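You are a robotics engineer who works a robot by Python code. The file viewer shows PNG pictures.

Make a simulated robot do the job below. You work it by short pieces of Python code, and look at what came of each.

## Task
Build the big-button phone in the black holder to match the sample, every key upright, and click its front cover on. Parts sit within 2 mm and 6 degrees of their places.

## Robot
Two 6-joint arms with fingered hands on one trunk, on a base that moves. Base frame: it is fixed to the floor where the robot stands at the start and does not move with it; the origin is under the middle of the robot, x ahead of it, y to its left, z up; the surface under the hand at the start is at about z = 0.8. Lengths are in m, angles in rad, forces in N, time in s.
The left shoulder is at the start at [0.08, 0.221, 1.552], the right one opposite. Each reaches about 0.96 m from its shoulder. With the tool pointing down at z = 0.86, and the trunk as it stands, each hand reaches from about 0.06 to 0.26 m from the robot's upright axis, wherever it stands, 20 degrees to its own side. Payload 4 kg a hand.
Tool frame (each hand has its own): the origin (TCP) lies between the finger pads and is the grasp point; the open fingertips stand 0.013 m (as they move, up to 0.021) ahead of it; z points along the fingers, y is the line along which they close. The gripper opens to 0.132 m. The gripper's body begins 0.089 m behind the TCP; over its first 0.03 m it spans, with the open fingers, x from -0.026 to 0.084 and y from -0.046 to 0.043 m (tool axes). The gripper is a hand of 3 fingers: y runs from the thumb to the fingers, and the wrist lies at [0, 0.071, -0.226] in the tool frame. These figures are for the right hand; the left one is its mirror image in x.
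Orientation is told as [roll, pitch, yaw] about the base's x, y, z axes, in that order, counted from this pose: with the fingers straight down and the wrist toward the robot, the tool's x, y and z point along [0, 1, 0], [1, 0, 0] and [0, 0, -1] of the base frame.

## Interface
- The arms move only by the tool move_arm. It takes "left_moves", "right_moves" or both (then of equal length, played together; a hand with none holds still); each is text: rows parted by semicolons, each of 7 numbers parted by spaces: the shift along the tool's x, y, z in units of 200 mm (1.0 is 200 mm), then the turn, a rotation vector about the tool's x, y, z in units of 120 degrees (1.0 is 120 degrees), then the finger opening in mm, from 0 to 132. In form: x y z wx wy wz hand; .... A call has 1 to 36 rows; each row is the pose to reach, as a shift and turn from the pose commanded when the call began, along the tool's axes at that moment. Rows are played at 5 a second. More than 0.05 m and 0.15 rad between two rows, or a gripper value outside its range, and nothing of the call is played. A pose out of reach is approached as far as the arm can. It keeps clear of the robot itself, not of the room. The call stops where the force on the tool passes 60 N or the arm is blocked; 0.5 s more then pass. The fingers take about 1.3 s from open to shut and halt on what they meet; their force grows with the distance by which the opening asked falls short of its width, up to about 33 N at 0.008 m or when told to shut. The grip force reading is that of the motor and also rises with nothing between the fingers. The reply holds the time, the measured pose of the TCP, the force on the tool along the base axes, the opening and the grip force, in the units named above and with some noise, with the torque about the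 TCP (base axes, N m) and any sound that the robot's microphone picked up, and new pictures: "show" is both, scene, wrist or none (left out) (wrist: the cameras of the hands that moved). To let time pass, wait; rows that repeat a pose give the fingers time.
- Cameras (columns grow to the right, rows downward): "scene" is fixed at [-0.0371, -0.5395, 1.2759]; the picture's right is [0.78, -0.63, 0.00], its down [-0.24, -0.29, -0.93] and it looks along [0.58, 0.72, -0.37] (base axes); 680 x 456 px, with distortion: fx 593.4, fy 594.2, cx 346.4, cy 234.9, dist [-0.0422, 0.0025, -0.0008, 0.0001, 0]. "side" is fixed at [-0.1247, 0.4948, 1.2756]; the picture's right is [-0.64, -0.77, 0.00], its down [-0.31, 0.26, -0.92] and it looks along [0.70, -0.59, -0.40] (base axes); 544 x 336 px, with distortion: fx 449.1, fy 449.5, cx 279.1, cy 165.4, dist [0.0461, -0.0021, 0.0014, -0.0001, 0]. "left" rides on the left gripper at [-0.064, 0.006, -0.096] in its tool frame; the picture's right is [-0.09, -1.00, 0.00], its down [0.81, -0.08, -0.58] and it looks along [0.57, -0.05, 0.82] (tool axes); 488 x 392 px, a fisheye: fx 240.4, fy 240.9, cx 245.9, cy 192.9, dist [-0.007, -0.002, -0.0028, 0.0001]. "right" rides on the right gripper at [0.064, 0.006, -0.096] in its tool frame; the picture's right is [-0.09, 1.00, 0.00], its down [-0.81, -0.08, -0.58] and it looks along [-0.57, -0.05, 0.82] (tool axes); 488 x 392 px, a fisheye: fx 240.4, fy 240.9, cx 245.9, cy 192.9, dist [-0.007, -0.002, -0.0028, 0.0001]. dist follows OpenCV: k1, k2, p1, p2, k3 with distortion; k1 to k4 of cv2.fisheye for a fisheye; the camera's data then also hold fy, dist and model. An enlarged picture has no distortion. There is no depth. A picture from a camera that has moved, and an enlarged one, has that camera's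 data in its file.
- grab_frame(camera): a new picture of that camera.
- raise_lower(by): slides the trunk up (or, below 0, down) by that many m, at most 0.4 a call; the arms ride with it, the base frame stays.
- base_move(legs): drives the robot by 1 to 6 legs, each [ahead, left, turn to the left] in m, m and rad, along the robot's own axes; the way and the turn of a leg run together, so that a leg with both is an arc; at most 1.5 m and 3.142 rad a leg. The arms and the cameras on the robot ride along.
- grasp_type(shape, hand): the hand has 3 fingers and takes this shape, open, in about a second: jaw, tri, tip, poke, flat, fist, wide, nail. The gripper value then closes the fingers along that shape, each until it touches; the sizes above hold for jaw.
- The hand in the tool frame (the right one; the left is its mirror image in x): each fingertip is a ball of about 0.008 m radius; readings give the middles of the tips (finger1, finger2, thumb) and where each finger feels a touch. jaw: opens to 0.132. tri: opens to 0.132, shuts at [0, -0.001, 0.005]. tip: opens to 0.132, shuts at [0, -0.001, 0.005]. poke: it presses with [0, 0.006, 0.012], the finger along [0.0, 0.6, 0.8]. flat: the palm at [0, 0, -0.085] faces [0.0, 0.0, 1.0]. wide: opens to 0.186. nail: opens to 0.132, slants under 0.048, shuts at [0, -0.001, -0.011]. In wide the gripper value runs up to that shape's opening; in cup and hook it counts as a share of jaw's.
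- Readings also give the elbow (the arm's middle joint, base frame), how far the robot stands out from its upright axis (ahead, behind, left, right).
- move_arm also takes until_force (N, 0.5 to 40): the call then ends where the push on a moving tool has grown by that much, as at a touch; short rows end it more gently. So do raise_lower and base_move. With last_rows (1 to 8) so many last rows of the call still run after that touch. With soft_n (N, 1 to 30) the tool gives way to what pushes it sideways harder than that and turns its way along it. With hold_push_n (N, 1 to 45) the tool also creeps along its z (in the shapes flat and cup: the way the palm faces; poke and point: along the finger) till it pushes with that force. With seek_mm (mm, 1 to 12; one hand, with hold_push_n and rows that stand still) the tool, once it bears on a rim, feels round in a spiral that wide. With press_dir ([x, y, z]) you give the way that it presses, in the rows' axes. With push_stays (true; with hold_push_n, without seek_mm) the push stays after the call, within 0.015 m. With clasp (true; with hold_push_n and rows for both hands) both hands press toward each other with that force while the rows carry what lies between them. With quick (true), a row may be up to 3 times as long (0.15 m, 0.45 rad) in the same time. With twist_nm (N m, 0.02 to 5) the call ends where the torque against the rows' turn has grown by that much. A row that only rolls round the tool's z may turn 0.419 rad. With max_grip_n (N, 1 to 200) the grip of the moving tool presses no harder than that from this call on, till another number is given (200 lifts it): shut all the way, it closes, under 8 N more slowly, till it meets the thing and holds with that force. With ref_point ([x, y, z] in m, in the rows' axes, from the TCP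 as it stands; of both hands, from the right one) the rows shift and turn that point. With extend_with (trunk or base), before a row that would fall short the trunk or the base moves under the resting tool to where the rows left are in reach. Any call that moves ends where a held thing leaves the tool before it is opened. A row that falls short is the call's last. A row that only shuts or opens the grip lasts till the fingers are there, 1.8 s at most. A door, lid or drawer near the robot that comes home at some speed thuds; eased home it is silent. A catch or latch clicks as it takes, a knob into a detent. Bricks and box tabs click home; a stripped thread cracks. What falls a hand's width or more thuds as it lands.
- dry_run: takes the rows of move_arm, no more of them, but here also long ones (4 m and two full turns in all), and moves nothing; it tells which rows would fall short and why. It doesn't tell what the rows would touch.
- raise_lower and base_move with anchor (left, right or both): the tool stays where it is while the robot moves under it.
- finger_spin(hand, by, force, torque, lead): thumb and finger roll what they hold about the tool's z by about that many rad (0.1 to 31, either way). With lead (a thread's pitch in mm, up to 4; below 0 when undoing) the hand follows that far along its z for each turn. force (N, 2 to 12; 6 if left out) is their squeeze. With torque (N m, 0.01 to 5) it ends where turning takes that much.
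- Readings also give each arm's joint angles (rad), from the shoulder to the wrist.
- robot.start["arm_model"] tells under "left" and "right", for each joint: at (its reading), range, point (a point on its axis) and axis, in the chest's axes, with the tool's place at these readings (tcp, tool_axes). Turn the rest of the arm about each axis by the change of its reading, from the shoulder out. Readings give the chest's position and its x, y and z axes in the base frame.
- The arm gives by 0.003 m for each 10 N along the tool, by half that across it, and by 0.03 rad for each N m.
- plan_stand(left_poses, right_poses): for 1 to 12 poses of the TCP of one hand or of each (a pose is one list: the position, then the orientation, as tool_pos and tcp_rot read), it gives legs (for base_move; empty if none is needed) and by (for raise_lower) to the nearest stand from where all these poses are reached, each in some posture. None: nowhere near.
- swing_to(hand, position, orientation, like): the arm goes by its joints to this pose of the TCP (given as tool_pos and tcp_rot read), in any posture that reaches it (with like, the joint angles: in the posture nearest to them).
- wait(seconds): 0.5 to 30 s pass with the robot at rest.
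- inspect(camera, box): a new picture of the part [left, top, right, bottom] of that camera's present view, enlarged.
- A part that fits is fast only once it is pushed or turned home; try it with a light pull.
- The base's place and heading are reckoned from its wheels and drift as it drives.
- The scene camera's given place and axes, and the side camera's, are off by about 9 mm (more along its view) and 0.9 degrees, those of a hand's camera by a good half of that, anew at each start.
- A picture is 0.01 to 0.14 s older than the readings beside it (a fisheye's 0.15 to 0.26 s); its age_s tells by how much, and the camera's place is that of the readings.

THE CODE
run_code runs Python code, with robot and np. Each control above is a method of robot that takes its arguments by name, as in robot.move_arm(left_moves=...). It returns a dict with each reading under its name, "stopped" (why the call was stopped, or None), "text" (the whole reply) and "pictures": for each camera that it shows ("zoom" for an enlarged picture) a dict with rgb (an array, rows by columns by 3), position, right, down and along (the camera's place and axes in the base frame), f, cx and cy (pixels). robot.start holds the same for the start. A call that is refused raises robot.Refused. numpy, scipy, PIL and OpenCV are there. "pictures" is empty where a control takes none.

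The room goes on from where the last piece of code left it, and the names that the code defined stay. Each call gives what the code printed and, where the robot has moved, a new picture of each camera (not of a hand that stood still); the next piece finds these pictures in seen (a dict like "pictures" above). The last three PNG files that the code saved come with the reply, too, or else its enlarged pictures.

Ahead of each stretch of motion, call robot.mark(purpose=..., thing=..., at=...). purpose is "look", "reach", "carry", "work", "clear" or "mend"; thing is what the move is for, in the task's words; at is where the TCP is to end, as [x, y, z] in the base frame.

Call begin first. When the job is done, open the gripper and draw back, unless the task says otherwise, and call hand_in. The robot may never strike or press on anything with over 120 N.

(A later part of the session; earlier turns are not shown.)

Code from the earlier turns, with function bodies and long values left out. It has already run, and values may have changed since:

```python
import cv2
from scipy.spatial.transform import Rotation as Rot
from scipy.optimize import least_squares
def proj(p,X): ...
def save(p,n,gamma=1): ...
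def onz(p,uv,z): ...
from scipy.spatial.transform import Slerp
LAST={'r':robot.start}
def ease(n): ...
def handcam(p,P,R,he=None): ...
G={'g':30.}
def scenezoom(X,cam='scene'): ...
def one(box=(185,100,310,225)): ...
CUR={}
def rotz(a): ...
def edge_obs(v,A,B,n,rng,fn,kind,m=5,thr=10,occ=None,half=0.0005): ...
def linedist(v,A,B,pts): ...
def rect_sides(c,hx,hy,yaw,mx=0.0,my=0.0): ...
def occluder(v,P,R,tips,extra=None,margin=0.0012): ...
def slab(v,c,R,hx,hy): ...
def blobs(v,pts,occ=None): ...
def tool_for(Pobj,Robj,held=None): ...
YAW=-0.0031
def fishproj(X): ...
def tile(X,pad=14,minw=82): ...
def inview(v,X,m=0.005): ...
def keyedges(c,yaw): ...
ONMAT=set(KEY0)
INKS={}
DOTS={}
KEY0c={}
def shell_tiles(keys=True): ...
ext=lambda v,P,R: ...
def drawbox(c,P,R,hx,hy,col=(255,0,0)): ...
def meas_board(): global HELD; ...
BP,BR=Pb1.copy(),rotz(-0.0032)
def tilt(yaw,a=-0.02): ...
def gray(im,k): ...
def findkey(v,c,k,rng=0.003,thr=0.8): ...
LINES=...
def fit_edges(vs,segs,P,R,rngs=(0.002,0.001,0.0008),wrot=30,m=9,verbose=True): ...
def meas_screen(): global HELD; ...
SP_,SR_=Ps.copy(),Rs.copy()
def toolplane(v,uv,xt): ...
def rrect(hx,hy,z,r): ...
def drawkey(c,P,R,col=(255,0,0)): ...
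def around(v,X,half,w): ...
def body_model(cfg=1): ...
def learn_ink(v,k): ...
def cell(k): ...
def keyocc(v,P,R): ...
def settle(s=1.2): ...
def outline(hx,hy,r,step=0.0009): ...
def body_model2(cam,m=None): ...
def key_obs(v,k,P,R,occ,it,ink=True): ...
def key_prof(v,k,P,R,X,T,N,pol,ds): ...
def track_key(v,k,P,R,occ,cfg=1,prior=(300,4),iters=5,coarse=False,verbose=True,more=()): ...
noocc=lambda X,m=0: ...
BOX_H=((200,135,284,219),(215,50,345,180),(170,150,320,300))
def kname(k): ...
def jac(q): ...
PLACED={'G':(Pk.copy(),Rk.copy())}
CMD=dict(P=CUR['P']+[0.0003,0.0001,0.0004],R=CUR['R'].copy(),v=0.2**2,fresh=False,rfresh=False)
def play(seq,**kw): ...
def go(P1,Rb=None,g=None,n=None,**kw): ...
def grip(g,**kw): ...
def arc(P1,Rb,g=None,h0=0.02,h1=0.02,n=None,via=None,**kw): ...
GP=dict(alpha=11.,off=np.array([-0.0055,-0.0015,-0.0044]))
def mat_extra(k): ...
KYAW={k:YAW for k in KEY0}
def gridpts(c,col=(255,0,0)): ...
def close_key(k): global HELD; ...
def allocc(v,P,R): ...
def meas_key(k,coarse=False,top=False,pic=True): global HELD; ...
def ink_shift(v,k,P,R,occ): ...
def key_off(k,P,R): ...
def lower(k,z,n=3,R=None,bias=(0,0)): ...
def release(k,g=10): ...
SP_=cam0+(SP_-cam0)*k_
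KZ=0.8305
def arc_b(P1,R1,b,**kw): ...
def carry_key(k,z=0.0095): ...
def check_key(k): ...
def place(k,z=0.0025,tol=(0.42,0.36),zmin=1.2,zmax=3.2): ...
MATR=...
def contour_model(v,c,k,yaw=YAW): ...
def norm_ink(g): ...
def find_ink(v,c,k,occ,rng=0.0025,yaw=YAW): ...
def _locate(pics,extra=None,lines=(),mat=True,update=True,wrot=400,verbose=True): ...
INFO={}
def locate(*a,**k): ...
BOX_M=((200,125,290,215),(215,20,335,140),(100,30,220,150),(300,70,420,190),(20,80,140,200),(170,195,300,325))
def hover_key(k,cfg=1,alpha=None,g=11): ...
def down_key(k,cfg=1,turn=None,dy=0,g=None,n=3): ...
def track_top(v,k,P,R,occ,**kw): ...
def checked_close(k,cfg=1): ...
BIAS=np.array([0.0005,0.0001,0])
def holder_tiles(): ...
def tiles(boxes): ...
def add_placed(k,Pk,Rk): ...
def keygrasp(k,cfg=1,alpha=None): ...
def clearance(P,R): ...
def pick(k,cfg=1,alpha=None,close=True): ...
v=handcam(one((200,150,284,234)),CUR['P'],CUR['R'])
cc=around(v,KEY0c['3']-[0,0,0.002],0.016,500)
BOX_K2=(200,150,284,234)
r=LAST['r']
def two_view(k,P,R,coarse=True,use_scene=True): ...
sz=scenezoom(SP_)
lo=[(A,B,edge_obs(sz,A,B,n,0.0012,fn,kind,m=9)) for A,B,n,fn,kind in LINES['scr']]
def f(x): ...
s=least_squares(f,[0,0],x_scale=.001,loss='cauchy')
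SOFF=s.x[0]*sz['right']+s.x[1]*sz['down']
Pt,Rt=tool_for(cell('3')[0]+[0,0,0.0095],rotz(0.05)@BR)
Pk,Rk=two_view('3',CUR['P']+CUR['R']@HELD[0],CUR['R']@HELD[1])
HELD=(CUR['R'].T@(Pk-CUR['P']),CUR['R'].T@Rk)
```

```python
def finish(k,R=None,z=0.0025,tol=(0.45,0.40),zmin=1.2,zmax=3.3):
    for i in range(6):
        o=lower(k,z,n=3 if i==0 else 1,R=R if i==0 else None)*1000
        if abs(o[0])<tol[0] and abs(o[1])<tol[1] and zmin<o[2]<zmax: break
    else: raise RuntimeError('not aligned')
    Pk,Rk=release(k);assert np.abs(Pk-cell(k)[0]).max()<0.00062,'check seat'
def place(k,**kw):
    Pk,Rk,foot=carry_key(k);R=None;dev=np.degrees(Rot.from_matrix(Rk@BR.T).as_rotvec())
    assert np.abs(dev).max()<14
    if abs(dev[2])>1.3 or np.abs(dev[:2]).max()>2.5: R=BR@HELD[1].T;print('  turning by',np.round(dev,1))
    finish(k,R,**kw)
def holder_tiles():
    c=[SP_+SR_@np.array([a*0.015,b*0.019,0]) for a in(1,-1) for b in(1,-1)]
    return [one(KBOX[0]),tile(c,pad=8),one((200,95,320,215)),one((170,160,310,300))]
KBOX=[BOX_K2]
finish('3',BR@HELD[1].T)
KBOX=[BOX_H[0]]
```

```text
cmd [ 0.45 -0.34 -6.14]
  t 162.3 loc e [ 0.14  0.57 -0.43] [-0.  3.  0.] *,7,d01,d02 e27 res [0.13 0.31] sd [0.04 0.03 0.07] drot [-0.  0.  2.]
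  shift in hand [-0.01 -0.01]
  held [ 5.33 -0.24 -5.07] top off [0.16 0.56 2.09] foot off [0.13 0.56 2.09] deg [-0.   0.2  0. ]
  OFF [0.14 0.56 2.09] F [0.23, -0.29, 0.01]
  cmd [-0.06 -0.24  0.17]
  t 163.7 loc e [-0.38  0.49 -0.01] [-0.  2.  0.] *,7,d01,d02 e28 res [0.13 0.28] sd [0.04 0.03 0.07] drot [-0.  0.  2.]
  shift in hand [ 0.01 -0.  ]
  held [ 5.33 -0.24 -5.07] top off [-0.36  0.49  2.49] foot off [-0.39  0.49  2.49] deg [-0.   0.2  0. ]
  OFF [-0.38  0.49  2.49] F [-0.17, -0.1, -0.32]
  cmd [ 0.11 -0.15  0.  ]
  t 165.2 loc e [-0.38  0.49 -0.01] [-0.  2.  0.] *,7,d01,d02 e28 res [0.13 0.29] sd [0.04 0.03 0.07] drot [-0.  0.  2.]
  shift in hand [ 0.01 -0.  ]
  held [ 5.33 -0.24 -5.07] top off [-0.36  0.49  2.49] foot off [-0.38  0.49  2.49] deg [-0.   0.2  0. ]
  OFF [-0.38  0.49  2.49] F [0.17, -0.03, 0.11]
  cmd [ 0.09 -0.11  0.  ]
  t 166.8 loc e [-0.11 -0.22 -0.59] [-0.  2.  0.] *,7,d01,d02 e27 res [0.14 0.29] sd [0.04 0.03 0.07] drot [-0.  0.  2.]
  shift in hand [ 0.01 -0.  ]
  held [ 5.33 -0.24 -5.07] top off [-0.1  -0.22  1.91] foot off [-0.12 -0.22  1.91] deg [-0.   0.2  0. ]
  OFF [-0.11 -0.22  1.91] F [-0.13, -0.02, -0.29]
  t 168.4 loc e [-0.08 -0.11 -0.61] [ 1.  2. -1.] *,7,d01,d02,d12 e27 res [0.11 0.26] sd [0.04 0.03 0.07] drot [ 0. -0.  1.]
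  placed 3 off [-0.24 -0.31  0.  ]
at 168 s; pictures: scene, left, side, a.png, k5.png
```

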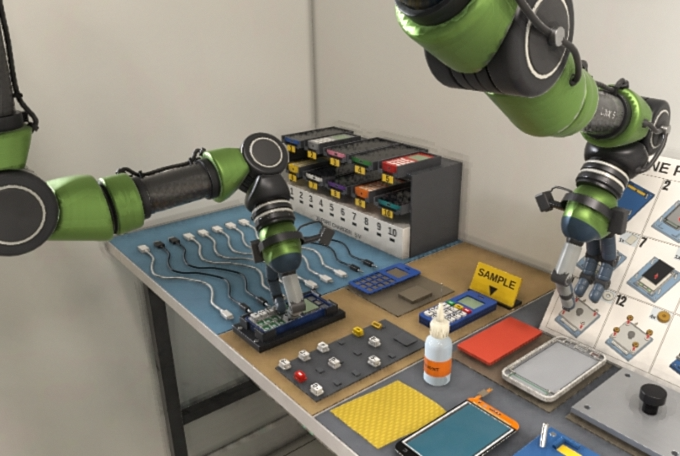

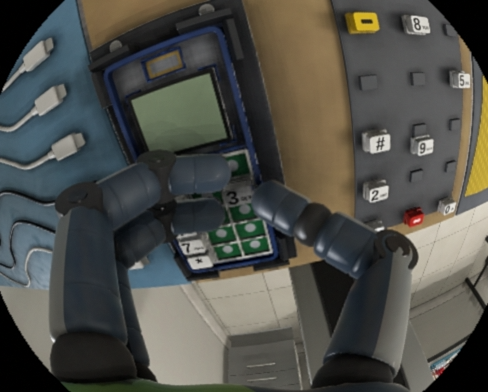

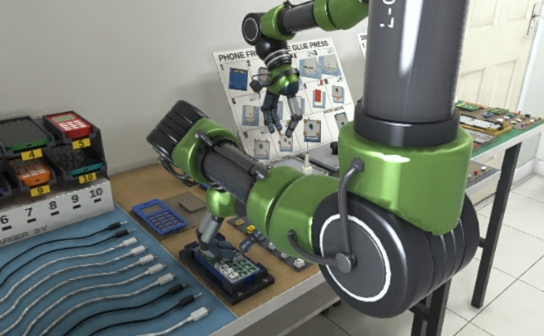

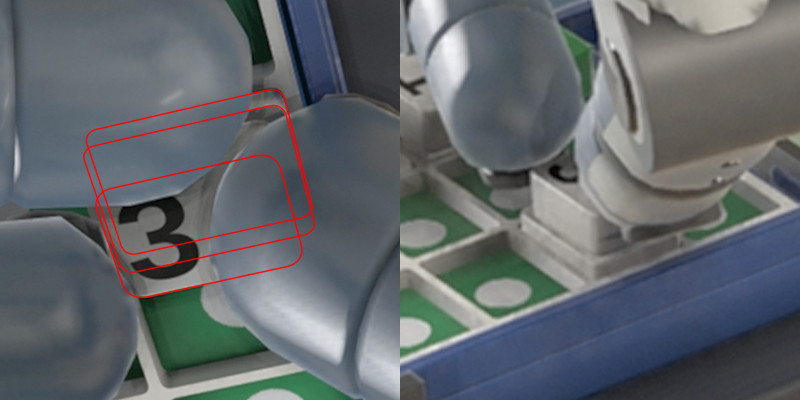

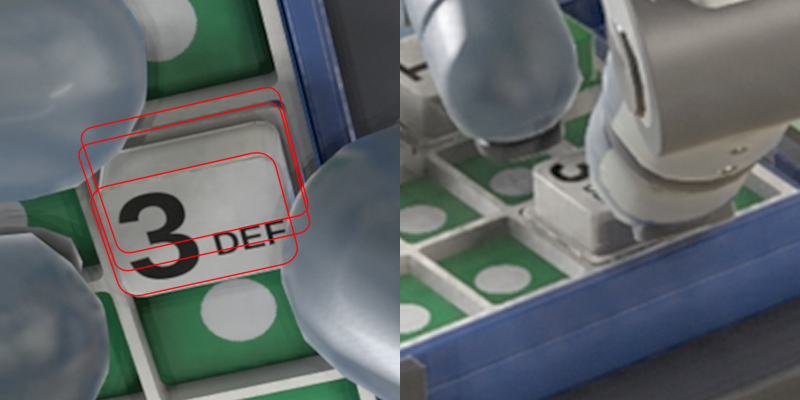

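```python
def lower(k,z,n=3,R=None,full=None):
    same=R is None;R=CMD['R'] if same else R;Rexp=CUR['R'] if same else R
    d=np.r_[0,0,z]-key_off(k,CMD['P'],Rexp);P0=CMD['P'].copy()
    if full is not None:
        m=np.r_[0,0,z]-key_off(k,CUR['P'],CUR['R']);d=np.where(full,m,d*0.5)
    robot.mark(purpose='carry',thing=kname(k),at=[float(a) for a in P0+d]);print('  cmd',np.round(d*1000,2))
    sl=Slerp([0,1],Rot.from_matrix([CMD['R'],R]))
    play([(P0+d*[min(1,2*s),min(1,2*s),s],R if same else sl(min(1,2*s)).as_matrix(),G['g']) for s in ease(n)]);settle()
    meas_key(k,top=True);o=key_off(k,CUR['P'],CUR['R']);print('  OFF',np.round(o*1000,2),'F',LAST['r']['left_mean force']);return o
def finish(k,R=None,z=0.0025,tol=(0.48,0.42),zmin=1.2,zmax=3.3):
    full=None
    for i in range(6):
        o=lower(k,z,n=3 if i==0 else 1,R=R if i==0 else None,full=full)*1000
        full=np.array([abs(o[0])>tol[0],abs(o[1])>tol[1],not zmin<o[2]<zmax])
        if not full.any(): break
    else: raise RuntimeError('not aligned')
    Pk,Rk=release(k);assert np.abs(Pk-cell(k)[0]).max()<0.00062,'check seat'
def pick(k,cfg=1,alpha=None,close=True):
    print('PICK',k);hover_key(k,cfg,alpha)
    for i in range(3):
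        if i: CMD['P']=CMD['P']+0.6*(CUR['P']-CMD['P'])
        t=down_key(k,cfg,n=3 if i==0 else 1);e=(t-GP['off']*[cfg,1,1])*1000
        if -0.8<e[2]<0.7 and abs(e[0])<1.3 and abs(e[1])<1.1: break
    else: raise RuntimeError('no good grasp pose')
    if close: checked_close(k,cfg)
LINES['matn']=[(A+(B-A)*t,A+(B-A)*(t+0.5),n,'yel',1) for A,B,n in[rect_sides(MATR[:3],MATR[3],MATR[4],MATR[5],0.004,0.004)['near']] for t in(0,0.5)]
pick('R');place('R')
pick('6');place('6')
```

```text
PICK R
  t 172.3 loc e [-0.37  0.7  -0.  ] [ 1. -4. -1.] 0,2,R e13 res [0.18 0.38] sd [0.04 0.03 0.08] drot [-1. -1. -2.]
  t 174.5 loc e [0.22 0.56 0.94] [-0. -1. -0.] 2,R e12 res [0.22 0.47] sd [0.05 0.04 0.09] drot [-1. -1. -1.]
  key in tool [-5.24 -1.66 -4.31]
  t 176.2 loc e [ 0.47 -0.2  -0.55] [ 0. -3. -0.] 2,R e12 res [0.19 0.39] sd [0.05 0.04 0.09] drot [-1. -0. -1.]
  key in tool [-5.07 -0.96 -5.83]
  tips [[-0.0119, 0.0106, -0.01], [0.0118, 0.0061, -0.0115], [0.0001, -0.0095, -0.0121]] touch [[-0.0065, 0.0056, -0.0026], None, [-0.005, -0.0067, -0.0018]] F [0.21, -0.02, 0.97] 3.0 0.0013
key R [331.24  24.74 815.05] deg [ 0.1 -2.7 -1.9] n [106] res [0.22 0.59]
  held [-4.6  -1.19 -5.04]
  t 181.7 loc e [-0.7  -1.05 -0.72] [-0. -3.  3.]  e37 res [0.06 0.12] sd [0.05 0.04 0.12] drot [-0.  0. -0.]
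key R [406.6  143.43 838.7 ] deg [-0.3 -1.2  1.9] n [107] res [0.24 0.67]
  held [-4.43 -1.03 -4.44] top off [-0.94 -0.95  8.2 ] foot off [-0.77 -0.99  8.2 ] deg [-0.3 -1.2  1.9]
  turning by [-0.3 -1.2  1.9]
  cmd [ 0.61  0.76 -5.85]
  t 183.8 loc e [-0.5   0.31 -0.67] [-3. -1. -2.] 3 e40 res [0.07 0.12] sd [0.04 0.02 0.07] drot [-0. -0. -1.]
  shift in hand [-0.01 -0.01]
  held [-4.43 -1.03 -4.44] top off [-0.5   0.31  1.83] foot off [-0.49  0.28  1.83] deg [-0.2 -0.  -0.1]
  OFF [-0.5   0.29  1.83] F [-0.12, 0.16, -0.38]
  cmd [ 0.5  -0.05  0.13]
  t 185.3 loc e [-0.53 -0.49 -1.09] [-2. -0. -1.]  e41 res [0.06 0.16] sd [0.05 0.04 0.1 ] drot [-0.  0. -1.]
  shift in hand [-0.01 -0.01]
  held [-4.43 -1.03 -4.44] top off [-0.23 -0.42  1.27] foot off [-0.23 -0.44  1.27] deg [-0.2 -0.  -0.1]
  OFF [-0.23 -0.44  1.27] F [0.1, 0.18, -0.04]
  cmd [-0.08  0.44  0.22]
  t 187.0 loc e [ 0.58 -0.71 -0.55] [-2. -0. -1.]  e42 res [0.07 0.16] sd [0.05 0.04 0.1 ] drot [-0.  0. -1.]
  shift in hand [-0.01 -0.01]
  held [-4.43 -1.03 -4.44] top off [ 0.65 -0.34  1.73] foot off [ 0.66 -0.37  1.73] deg [-0.2 -0.  -0.1]
  OFF [ 0.66 -0.36  1.73] F [-0.21, -0.03, 0.01]
  cmd [-0.66 -0.1   0.17]
  t 188.4 loc e [ 0.59 -0.4   0.17] [-3.  2. -3.] 3 e40 res [0.27 0.4 ] sd [0.05 0.03 0.09] drot [-1.  3. -3.]
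  shift in hand [-0.01 -0.02]
  held [-4.43 -1.03 -4.44] top off [ 0.15 -0.29  2.48] foot off [ 0.13 -0.32  2.48] deg [-0.2  0.1 -0.2]
  OFF [ 0.14 -0.31  2.48] F [0.0, 0.12, -0.06]
  t 190.2 loc e [ 0.51 -0.33  0.13] [-3.  2. -3.] 3 e40 res [0.28 0.38] sd [0.05 0.02 0.09] drot [-1.  3. -3.]
  placed R off [-0.3  -0.29  0.  ]
PICK 6
  t 194.0 loc e [-0.18  0.95  0.7 ] [ 3. -0.  3.] 2,6,d01,d02,d11,d12 e14 res [0.15 0.31] sd [0.04 0.03 0.06] drot [-0. -1.  0.]
  t 196.3 loc e [ 0.34  0.21 -0.12] [ 2. -0.  2.] 2,6,d01,d02,d11,d12 e10 res [0.14 0.31] sd [0.04 0.03 0.06] drot [-0. -1.  0.]
  key in tool [-5.13 -1.36 -5.39]
  tips [[-0.0117, 0.011, -0.0101], [0.0117, 0.0065, -0.0118], [0.0009, -0.0104, -0.0122]] touch [[-0.0068, 0.006, -0.0024], None, [-0.0048, -0.0073, -0.0018]] F [-0.21, -0.35, 0.54] 3.0 0.0019
key 6 [331.79  62.12 815.61] deg [ 0.5 -0.2  0.3] n [157] res [0.19 0.4 ]
  held [-5.02 -1.7  -5.21]
  t 201.8 loc e [0.66 0.74 0.93] [ 4. -0.  2.] 3,R,d31,d41 e27 res [0.41 0.71] sd [0.03 0.04 0.09] drot [-0.  1. -4.]
key 6 [382.31 145.37 841.08] deg [ 0.3 -1.6  0.1] n [153] res [0.15 0.31]
  held [-5.14 -1.54 -5.38] top off [ 0.76  0.91 10.58] foot off [ 0.98  0.96 10.58] deg [ 0.3 -1.6  0.1]
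  cmd [-0.6  -0.59 -7.63]
  t 203.9 loc e [0.36 0.16 0.06] [ 3. -0.  2.] 3,R,d31,d41 e25 res [0.36 0.8 ] sd [0.03 0.03 0.08] drot [-0.  1. -3.]
  shift in hand [-0. -0.]
  held [-5.14 -1.54 -5.38] top off [0.21 0.13 2.56] foot off [0.43 0.17 2.57] deg [ 0.3 -1.6  0.2]
  OFF [0.36 0.16 2.56] F [0.21, 0.22, 0.09]
  t 205.4 loc e [0.27 0.11 0.09] [ 3. -0.  2.] 3,R,d31,d41 e25 res [0.35 0.79] sd [0.03 0.03 0.08] drot [-0.  1. -3.]
  placed 6 off [-0.59  0.08  0.  ]
at 205 s; pictures: scene, left, side, k6.png, a.png, k7.png
```

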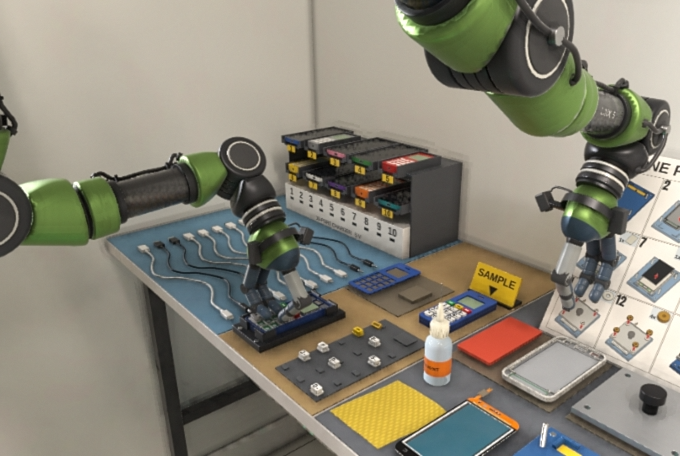

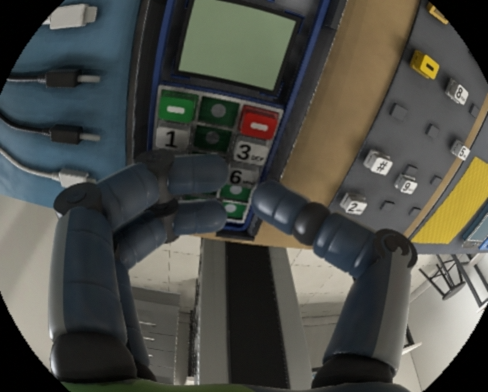

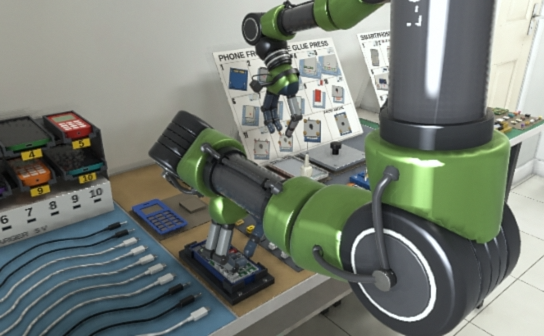

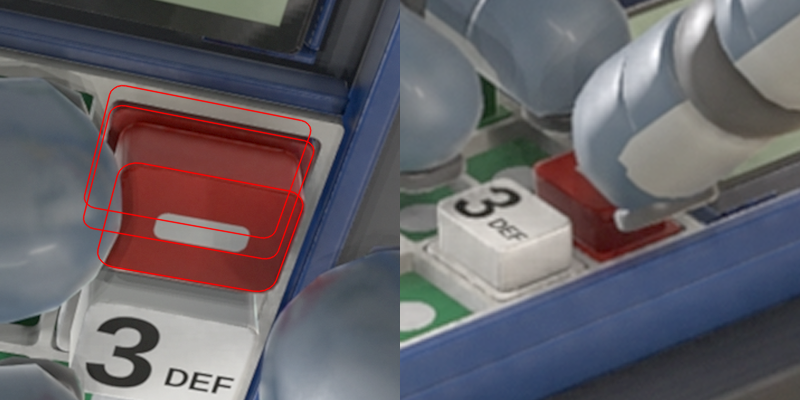

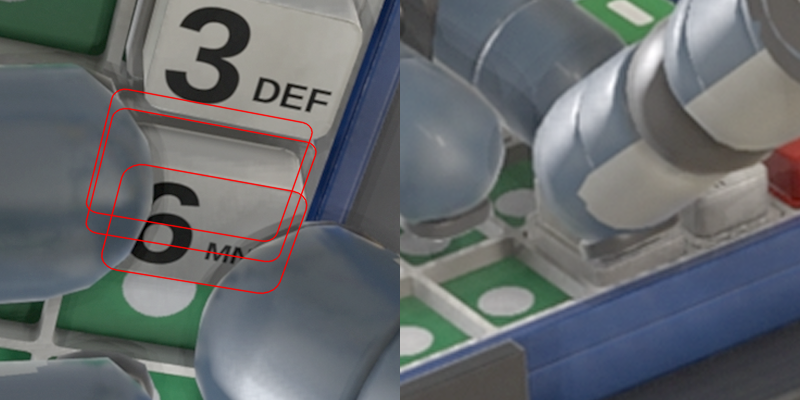

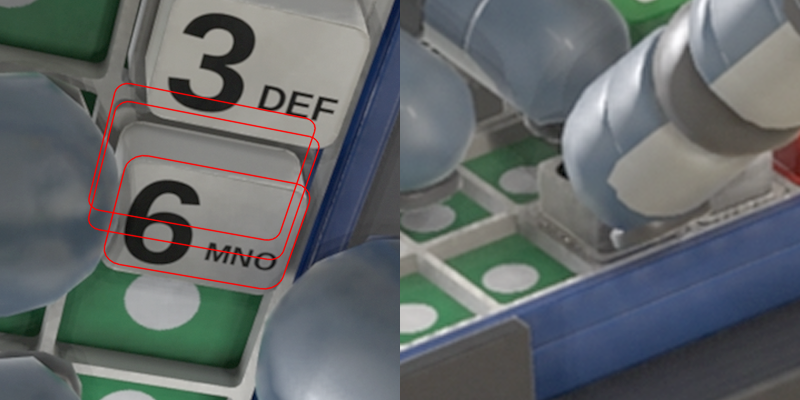

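```python
def resurvey(verbose=True):
    global BP,BR
    sv=(dict(DOTS),dict(INKS));DOTS.clear()
    for n in list(INKS):
        if n[0]=='P': INKS.pop(n)
    ts=holder_tiles()+[one((145,85,255,195)),one((320,120,450,250))]
    try: _locate(ts,allocc,lines=('scr','mat'));print(INFO['txt'])
    finally: DOTS.update(sv[0]);INKS.update(sv[1])
    D=[];K={}
    for p in ts[:5]:
        v=handcam(p,CUR['P'],CUR['R']);occ=occluder(v,CUR['P'],CUR['R'],LAST['r']['left_fingertips'],allocc(v,CUR['P'],CUR['R']),margin=0.0004)
        for n,uv in blobs(v,{n:X for n,X in DOTS.items() if inview(v,X,0.004)},occ).items(): D.append((n,onz(v,uv,BP[2])-DOTS[n]))
        occ=occluder(v,CUR['P'],CUR['R'],LAST['r']['left_fingertips'],margin=0.0004)
        for k in PLACED:
            c=cell(k)[0]
            if inview(v,c,0.005):
                uv=find_ink(v,c,k,occ,0.002)
                if uv is not None: K.setdefault(k,[]).append(onz(v,uv,KZ))
    print('domes',[(n[4:],tuple(np.round(d[:2]*1000,2).tolist())) for n,d in D])
    K={k:np.mean(x,0) for k,x in K.items()};print('keys',{k:tuple(np.round((x-cell(k)[0])[:2]*1000,2).tolist()) for k,x in K.items()})
    return D,K
D,K=resurvey()
sz=scenezoom(cell('6')[0]);save(around(sz,cell('6')[0]+[0.003,0.006,-0.002],0.028,800),'a.png')
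```

```text
#,2 e34 res [0.07 0.12] sd [0.03 0.04 0.09] drot [ 1.  0. -3.]
domes [('41', (0.37, -0.15)), ('31', (0.38, -0.12)), ('41', (0.36, -0.17)), ('31', (0.4, -0.09)), ('41', (0.37, -0.13))]
keys {'3': (0.2, -0.29), '6': (-0.08, 0.1), 'G': (0.31, -0.32), 'R': (-0.06, -0.27), '1': (0.22, -0.2)}
at 205 s; pictures: a.png
```

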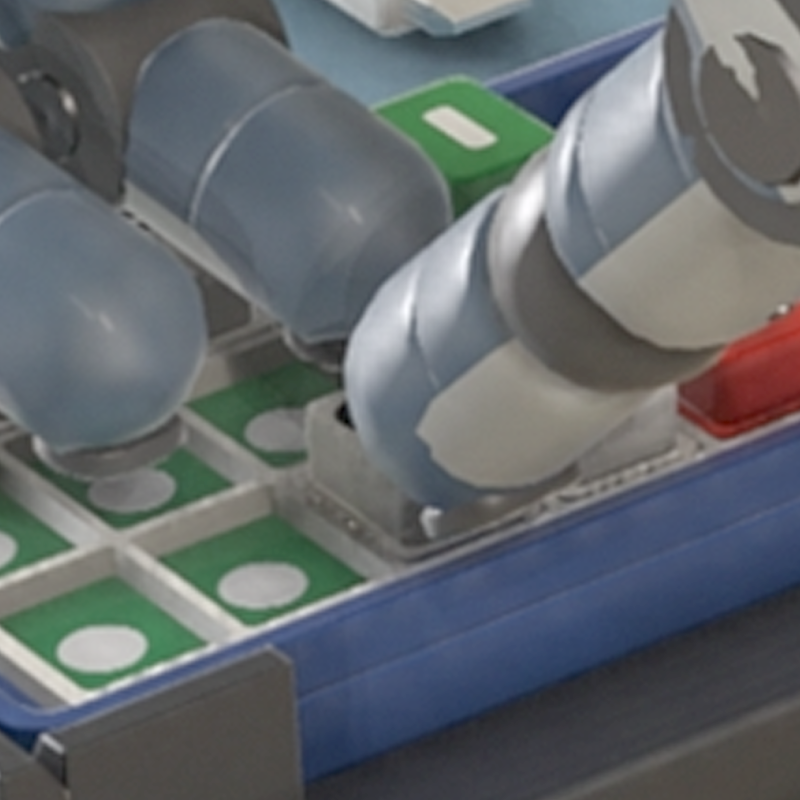

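```python
def apply_survey(D,K):
    global BP
    if len(D)>=2:
        d=np.median([x[1] for x in D],0)*[1,1,0];BP=BP+d
        for n in DOTS: DOTS[n]=DOTS[n]+d
        for k in PLACED:
            c=K[k] if k in K else PLACED[k][0]+d
            PLACED[k]=(c,PLACED[k][1]);INKS['P'+k]=(c.copy(),None,k)
        print('  board',np.round(BP*1000,2))
apply_survey(D,K)
_finish=finish
def finish(k,R=None,z=0.0027,tol=(0.48,0.42),zmin=1.5,zmax=3.4): return _finish(k,R,z,tol,zmin,zmax)
pick('9');place('9')
pick('#');place('#')
D,K=resurvey()
```

```text
board [381.97 161.33 822.63]
PICK 9
  t 209.2 loc e [-0.23 -0.66  0.24] [-3.  1.  2.] #,d02,d12 e16 res [0.07 0.19] sd [0.06 0.04 0.07] drot [-1. -0. -1.]
Traceback (most recent call last):
  File "code94", line 14, in <module>
    pick('9');place('9')
    ~~~~^^^^^
  File "code92", line 20, in pick
    print('PICK',k);hover_key(k,cfg,alpha)
                    ~~~~~~~~~^^^^^^^^^^^^^
  File "code85", line 8, in hover_key
    assert c,'key not seen';d=onz(handcam(c[0][0],CUR['P'],CUR['R']),c[0][2],KEY0c[k][2])-KEY0c[k];assert np.abs(d).max()<0.0005
           ^
AssertionError: key not seen
at 209 s; pictures: scene, left, side, 783_zoom.png, 784_zoom.png, 785_zoom.png
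```

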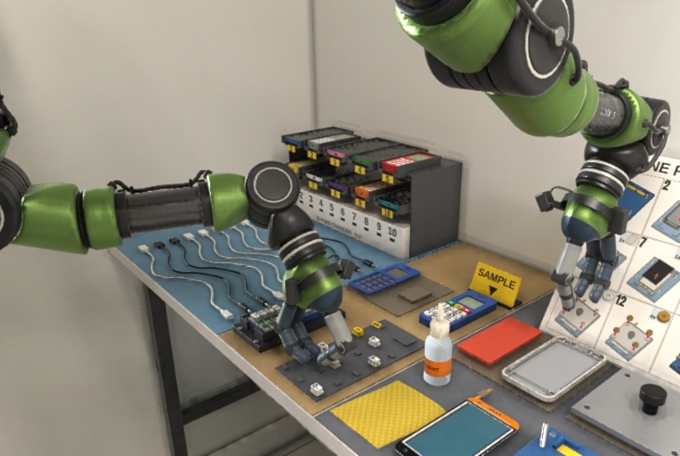

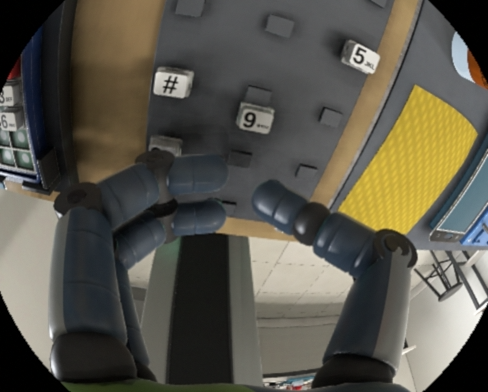

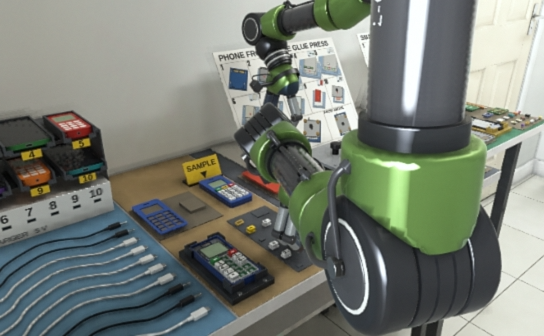

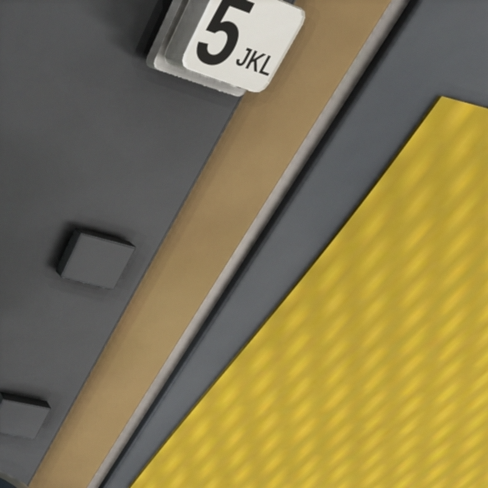

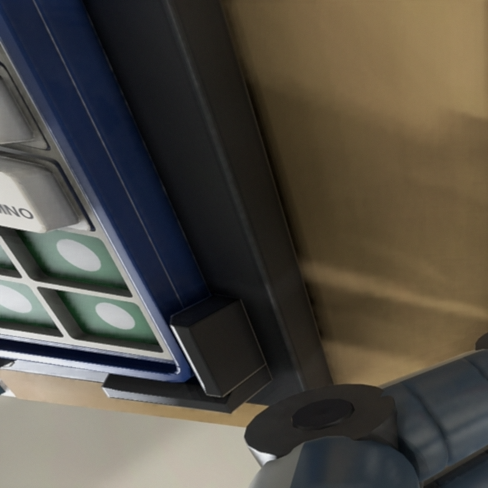

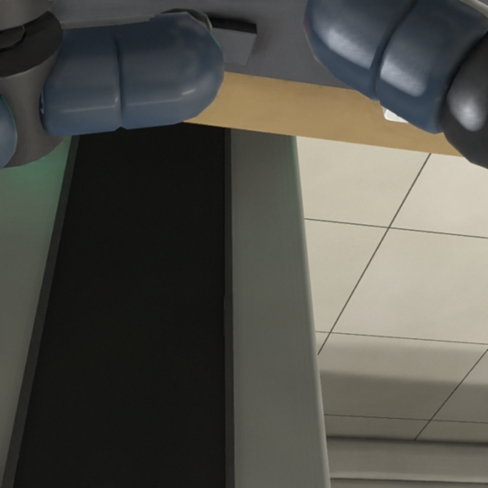

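```python
ONMAT.discard('9')
v=handcam(one((213,76,297,160)),CUR['P'],CUR['R']);c=onz(v,(244,244),0.8118);uv=find_ink(v,c,'9',noocc,0.004);print(uv)
c=onz(v,uv,0.8118) if uv is not None else c
Pk,Rk=track_key(v,'9',c,rotz(YAW),noocc,coarse=True);sz=scenezoom(Pk)
KEY0c['9']=onz(v,proj(v,Pk)[0],0.8118);KYAW['9']=Rot.from_matrix(Rk).as_rotvec()[2];print(KEY0c['9'],np.degrees(KYAW['9']))
cc=around(v,Pk-[0,0,0.003],0.015,450);drawkey(cc,KEY0c['9'],rotz(KYAW['9']));save(cc,'c.png');ONMAT.add('9')
def hover_key(k,cfg=1,alpha=None,g=11):
    Pg,Rg=keygrasp(k,cfg,alpha);robot.mark(purpose='reach',thing=kname(k),at=[float(a) for a in Pg]);far=CMD['P'][1]>0.11
    arc_b(Pg+[0,0,0.008],Rg,-BIAS*far,g=g,h0=0.022 if far else 0.008,h1=0.02 if far else 0.008);settle()
    ts=tiles(BOX_M);locate(ts,lines=('scr','mat'));c=[x for x in INFO['po'] if x[3]==k]
    assert c,'key not seen';d=onz(handcam(c[0][0],CUR['P'],CUR['R']),c[0][2],KEY0c[k][2])-KEY0c[k];assert np.abs(d).max()<0.0005
```

```text
[247.7482 284.3747]
key 9 [388.8   23.41 812.83] deg [-0.   0.4  1.1] n [252] res [0.17 0.49]
[0.3884 0.0232 0.8118] 0.9159978375949775
at 209 s; pictures: c.png
```

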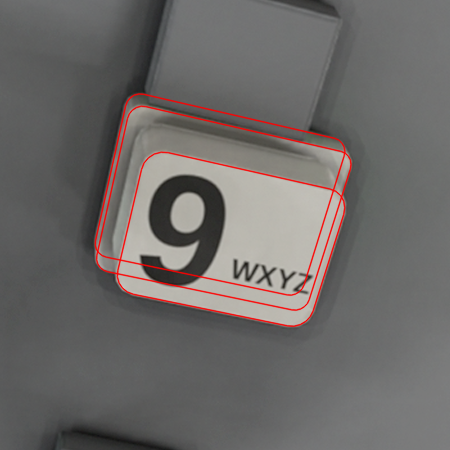

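```python
pick('#');place('#')
D,K=resurvey()
```

```text
PICK #
  t 212.3 loc e [ 0.62 -0.88 -0.05] [-2.  0.  1.] #,*,1,3,4,5,7,R,Y,d21,d31,d41 e28 res [0.15 0.54] sd [0.02 0.02 0.04] drot [-0. -0. -2.]
  t 214.5 loc e [-0.43 -0.53  0.23] [-2.  0.  1.] #,3,4,5,7,R,d31,d41 e20 res [0.15 0.56] sd [0.03 0.02 0.04] drot [-0. -0. -2.]
  key in tool [-6.01 -0.75 -5.12]
  tips [[-0.0114, 0.0112, -0.01], [0.0121, 0.0084, -0.013], [-0.0006, -0.0098, -0.0126]] touch [[-0.0076, 0.006, -0.0021], None, [-0.0053, -0.0078, -0.0024]] F [-0.11, -0.33, 0.34] 3.0 0.0021
key # [398.43  61.46 815.73] deg [-0.6  0.1  2.9] n [185] res [0.16 0.27]
  held [-5.66 -1.53 -5.01]
  t 219.7 loc e [-0.4  -0.04 -0.91] [ 3. -3. -0.] 1,3,4,6,G,R,d11,d12,d21,d31,d41 e11 res [0.14 0.4 ] sd [0.02 0.03 0.07] drot [-0. -0. -0.]
key # [355.53 144.49 839.11] deg [-0.5 -0.2  0.1] n [184] res [0.11 0.21]
  held [-5.69 -1.39 -5.03] top off [-0.39  0.09  8.61] foot off [-0.36  0.01  8.61] deg [-0.5 -0.2  0.1]
  cmd [ 0.17 -0.05 -6.37]
  t 221.8 loc e [-0.34  0.32 -0.42] [ 2. -2. -0.] 1,3,4,6,G,R,d11,d12,d21,d31,d41 e9 res [0.14 0.44] sd [0.02 0.03 0.07] drot [-0. -0. -0.]
  shift in hand [-0.16 -0.55]
  held [-5.69 -1.39 -5.03] top off [-0.36  0.38  2.28] foot off [-0.33  0.3   2.28] deg [-0.5 -0.2  0.1]
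  OFF [-0.34  0.32  2.28] F [-0.11, 0.05, -0.2]
  t 223.4 loc e [-0.21  0.22 -0.27] [ 2. -2. -0.] 1,3,4,6,G,R,d11,d12,d21,d31,d41 e9 res [0.15 0.41] sd [0.02 0.03 0.07] drot [-0. -0. -0.]
  placed # off [-0.24  0.2   0.  ]
2,9 e15 res [0.12 1.12] sd [0.03 0.09 0.18] drot [ 0.  1. -2.]
domes [('21', (0.02, 0.09)), ('31', (-0.05, 0.08)), ('41', (-0.06, 0.01)), ('11', (-0.06, 0.1)), ('12', (-0.1, 0.06)), ('21', (-0.01, 0.08)), ('11', (-0.04, 0.12)), ('21', (-0.0, 0.1))]
keys {'#': (-0.3, 0.3), 'G': (-0.07, -0.18), '1': (-0.18, -0.05), '4': (-0.09, 0.29), '3': (-0.17, -0.13), 'R': (-0.44, -0.11), '6': (-0.47, 0.23), '7': (0.16, 0.1)}
at 223 s; pictures: scene, left, side, a.png, k8.png
```

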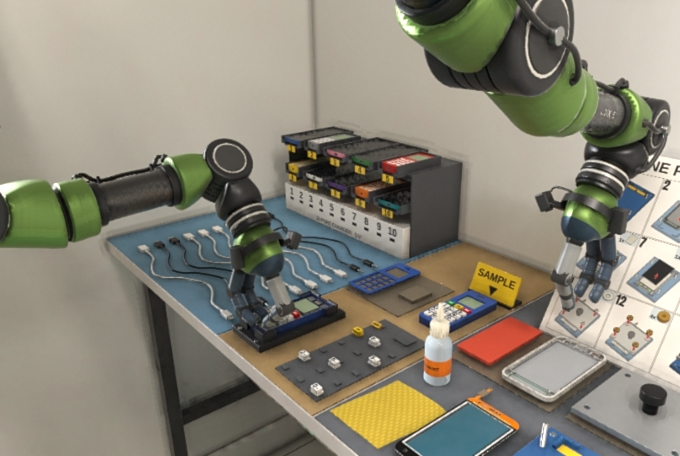

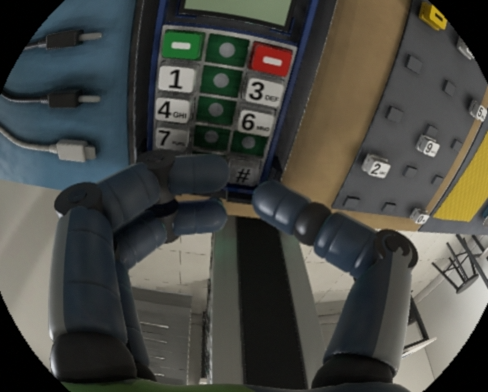

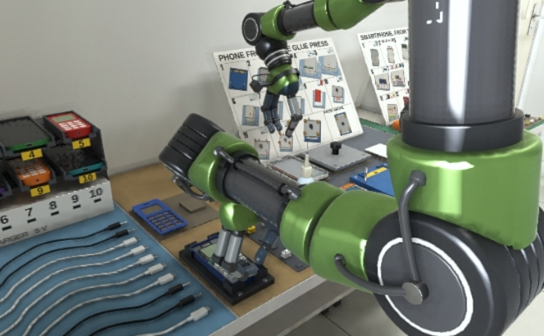

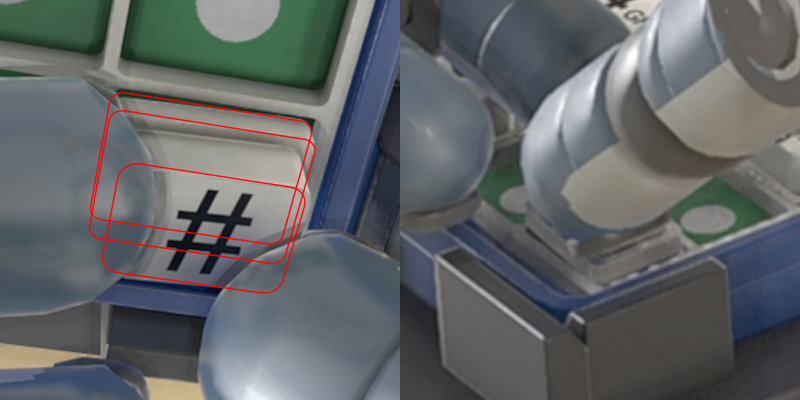

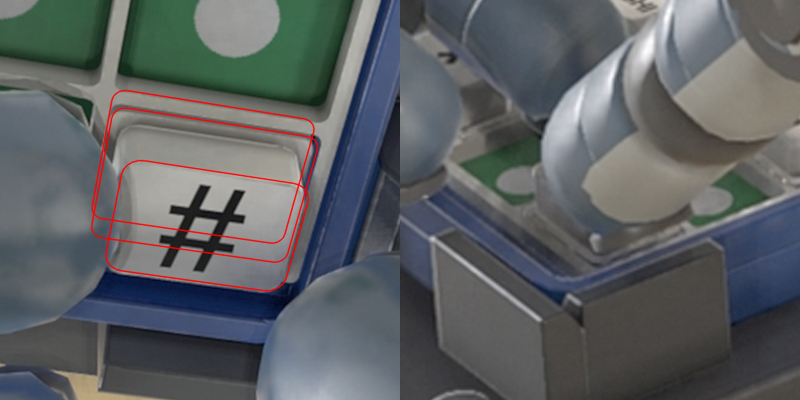

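```python
import inspect as _i
print(ONMAT,PLACED)
print(CMD,CUR)
print(GP)
p=robot.grab_frame(camera='scene')
```

```text
{'2', '0', '5', '8', 'Y', '9'} {'G': (array([0.408 , 0.1781, 0.8305]), array([[ 0.9992, -0.0293, -0.0266],
       [ 0.0293,  0.9996, -0.0001],
       [ 0.0266, -0.0007,  0.9996]])), '1': (array([0.3949, 0.1782, 0.8305]), array([[ 0.9997,  0.0047, -0.0241],
       [-0.0048,  1.    , -0.0039],
       [ 0.0241,  0.004 ,  0.9997]])), '4': (array([0.3819, 0.1784, 0.8305]), array([[ 1.    ,  0.0032,  0.    ],
       [-0.0032,  1.    , -0.    ],
       [-0.    ,  0.    ,  1.    ]])), '7': (array([0.3692, 0.1783, 0.8305]), array([[ 1.    ,  0.0032,  0.    ],
       [-0.0032,  1.    , -0.    ],
       [-0.    ,  0.    ,  1.    ]])), '*': (array([0.3562, 0.1782, 0.8305]), array([[ 1.    ,  0.0032,  0.    ],
       [-0.0032,  1.    , -0.    ],
       [-0.    ,  0.    ,  1.    ]])), '3': (array([0.3947, 0.1441, 0.8305]), array([[ 1.    ,  0.0032,  0.    ],
       [-0.0032,  1.    , -0.    ],
       [-0.    ,  0.    ,  1.    ]])), 'R': (array([0.4075, 0.1441, 0.8305]), array([[ 1.    ,  0.0032,  0.    ],
       [-0.0032,  1.    , -0.    ],
       [-0.    ,  0.    ,  1.    ]])), '6': (array([0.3815, 0.1446, 0.8305]), array([[ 1.    ,  0.0032,  0.    ],
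       [-0.0032,  1.    , -0.    ],
       [-0.    ,  0.    ,  1.    ]])), '#': (array([0.3557, 0.1446, 0.8305]), array([[ 1.    ,  0.0032,  0.    ],
       [-0.0032,  1.    , -0.    ],
       [-0.    ,  0.    ,  1.    ]]))}
{'P': array([0.3498, 0.1451, 0.8282]), 'R': array([[-0.9937, -0.1071, -0.0343],
       [-0.1051,  0.9928, -0.0578],
       [ 0.0402, -0.0538, -0.9977]]), 'v': np.float64(0.04102105717169677), 'fresh': False, 'rfresh': False} {'P': array([0.3496, 0.1454, 0.828 ]), 'R': array([[-0.9938, -0.1056, -0.0337],
       [-0.1036,  0.9931, -0.055 ],
       [ 0.0393, -0.0511, -0.9979]])}
{'alpha': 9.0, 'off': array([-0.0055, -0.0012, -0.0053]), 'tilt': np.float64(-0.06981317007977318), 'pitch': np.float64(0.04363323129985824)}
at 223 s; pictures: none, as the robot has not moved
```

```python
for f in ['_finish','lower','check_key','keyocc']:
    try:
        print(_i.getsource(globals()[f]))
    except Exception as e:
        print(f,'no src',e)
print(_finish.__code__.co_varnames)
p=robot.grab_frame(camera='scene')['pictures']['scene'];save(p,'a.png')
p=robot.grab_frame(camera='left')['pictures']['left'];save(cv2.resize(p['rgb'],None,fx=2,fy=2,interpolation=cv2.INTER_CUBIC),'b.png')
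sz=scenezoom(np.array([0.385,0.16,0.83]));save(sz,'c.png',0.7)
print(LAST['r']['text'])
```

```text
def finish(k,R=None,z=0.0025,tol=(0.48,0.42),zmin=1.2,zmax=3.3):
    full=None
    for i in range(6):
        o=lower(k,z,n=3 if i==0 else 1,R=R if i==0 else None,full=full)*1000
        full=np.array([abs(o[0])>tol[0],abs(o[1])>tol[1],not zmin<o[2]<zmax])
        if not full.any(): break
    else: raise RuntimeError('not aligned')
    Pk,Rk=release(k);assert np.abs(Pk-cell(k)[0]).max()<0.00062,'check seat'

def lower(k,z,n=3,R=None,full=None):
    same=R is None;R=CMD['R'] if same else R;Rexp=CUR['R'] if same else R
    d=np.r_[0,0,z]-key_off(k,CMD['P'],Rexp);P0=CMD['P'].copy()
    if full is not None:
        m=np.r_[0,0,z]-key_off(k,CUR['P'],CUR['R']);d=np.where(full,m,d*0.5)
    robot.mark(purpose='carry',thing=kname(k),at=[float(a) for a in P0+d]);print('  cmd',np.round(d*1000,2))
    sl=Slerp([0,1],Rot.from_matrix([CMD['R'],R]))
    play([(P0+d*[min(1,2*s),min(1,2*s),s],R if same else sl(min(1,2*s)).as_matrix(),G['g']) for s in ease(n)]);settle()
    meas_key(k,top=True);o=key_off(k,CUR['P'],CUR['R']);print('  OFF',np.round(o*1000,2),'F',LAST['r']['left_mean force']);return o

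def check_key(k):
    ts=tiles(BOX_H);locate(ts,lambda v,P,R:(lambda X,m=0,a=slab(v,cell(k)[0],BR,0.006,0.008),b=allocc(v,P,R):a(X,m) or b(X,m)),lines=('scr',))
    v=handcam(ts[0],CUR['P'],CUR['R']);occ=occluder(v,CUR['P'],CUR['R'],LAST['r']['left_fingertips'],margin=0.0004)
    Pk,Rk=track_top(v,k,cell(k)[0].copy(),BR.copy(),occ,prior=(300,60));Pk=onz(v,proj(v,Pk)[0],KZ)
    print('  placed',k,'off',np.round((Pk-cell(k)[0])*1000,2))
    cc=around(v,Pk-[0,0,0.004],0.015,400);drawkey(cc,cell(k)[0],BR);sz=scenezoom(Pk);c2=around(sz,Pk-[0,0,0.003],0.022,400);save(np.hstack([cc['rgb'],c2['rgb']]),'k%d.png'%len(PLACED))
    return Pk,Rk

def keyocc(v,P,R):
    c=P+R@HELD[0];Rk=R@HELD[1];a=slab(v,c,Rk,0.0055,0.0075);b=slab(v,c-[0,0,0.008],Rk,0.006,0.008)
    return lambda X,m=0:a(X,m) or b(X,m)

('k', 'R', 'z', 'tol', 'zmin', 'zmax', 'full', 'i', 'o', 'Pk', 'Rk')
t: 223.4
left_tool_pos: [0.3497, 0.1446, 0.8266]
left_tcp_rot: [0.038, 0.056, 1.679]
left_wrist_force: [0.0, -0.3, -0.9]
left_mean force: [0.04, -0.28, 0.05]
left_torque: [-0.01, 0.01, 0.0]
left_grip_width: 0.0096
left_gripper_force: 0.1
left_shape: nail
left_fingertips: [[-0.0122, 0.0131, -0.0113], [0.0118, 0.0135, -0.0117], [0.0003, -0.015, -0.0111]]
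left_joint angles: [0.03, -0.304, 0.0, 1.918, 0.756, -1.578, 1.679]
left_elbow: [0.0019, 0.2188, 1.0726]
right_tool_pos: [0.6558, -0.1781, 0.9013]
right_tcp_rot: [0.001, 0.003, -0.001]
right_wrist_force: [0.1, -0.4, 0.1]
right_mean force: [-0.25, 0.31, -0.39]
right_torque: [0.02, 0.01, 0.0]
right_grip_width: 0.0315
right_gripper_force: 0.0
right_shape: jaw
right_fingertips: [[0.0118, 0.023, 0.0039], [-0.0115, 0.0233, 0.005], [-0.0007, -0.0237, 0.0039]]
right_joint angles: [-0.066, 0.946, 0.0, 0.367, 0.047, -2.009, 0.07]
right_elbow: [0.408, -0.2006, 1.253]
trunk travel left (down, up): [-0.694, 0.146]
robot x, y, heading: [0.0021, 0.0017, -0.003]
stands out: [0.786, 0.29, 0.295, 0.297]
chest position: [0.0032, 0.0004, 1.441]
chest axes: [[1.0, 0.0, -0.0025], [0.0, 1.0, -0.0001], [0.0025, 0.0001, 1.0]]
at 223 s; pictures: a.png, b.png, c.png
```

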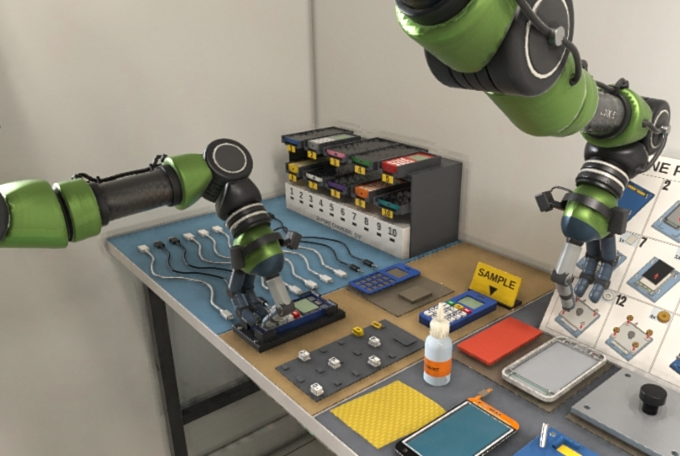

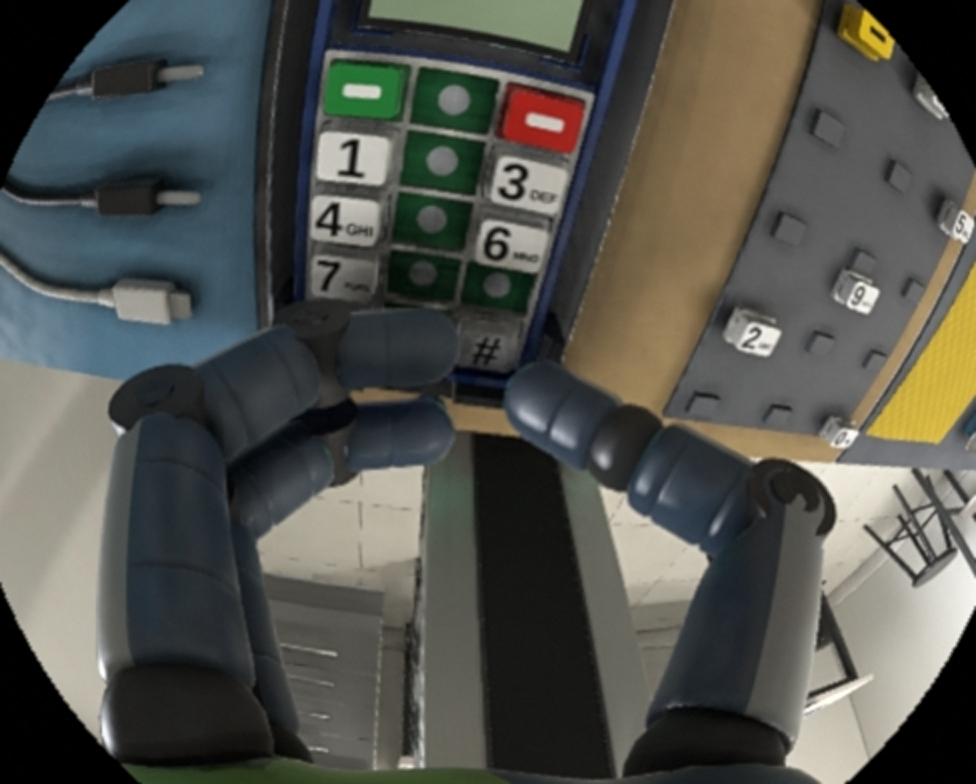

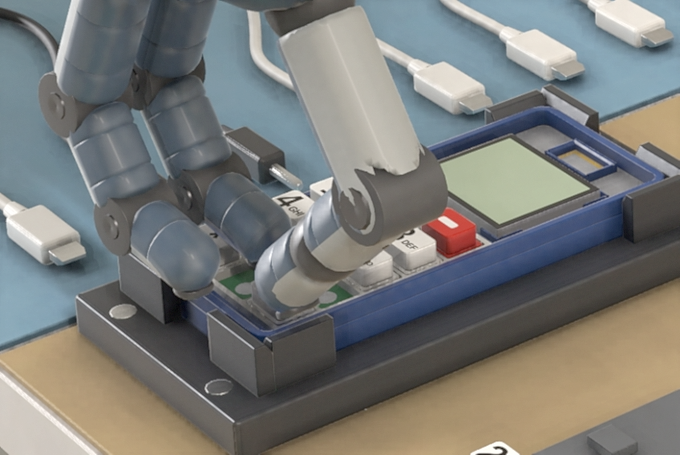

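```python
pick('2')
```

```text
PICK 2
  t 227.2 loc e [0.12 0.49 0.35] [ 3.  0. -6.] *,2,3,6,7,9,R,d01,d11,d31 e14 res [0.18 0.8 ] sd [0.03 0.03 0.05] drot [-2. -1.  2.]
  t 229.6 loc e [-0.56  0.87 -0.36] [ 3.  0. -5.] *,2,3,6,9,R,d01,d11 e10 res [0.13 0.44] sd [0.03 0.03 0.04] drot [-1. -1.  2.]
  key in tool [-5.92 -2.12 -5.62]
  tips [[-0.0121, 0.0108, -0.0102], [0.012, 0.0077, -0.0128], [-0.0001, -0.01, -0.0126]] touch [[-0.0073, 0.0062, -0.002], None, [-0.0044, -0.0071, -0.0031]] F [-0.32, -0.36, 0.77] 3.0 0.002
key 2 [365.05  63.04 815.62] deg [ 0.3  0.1 -0.7] n [149] res [0.2 0.4]
  held [-5.82 -1.44 -5.51]
at 231 s; pictures: scene, left, side, a.png
```

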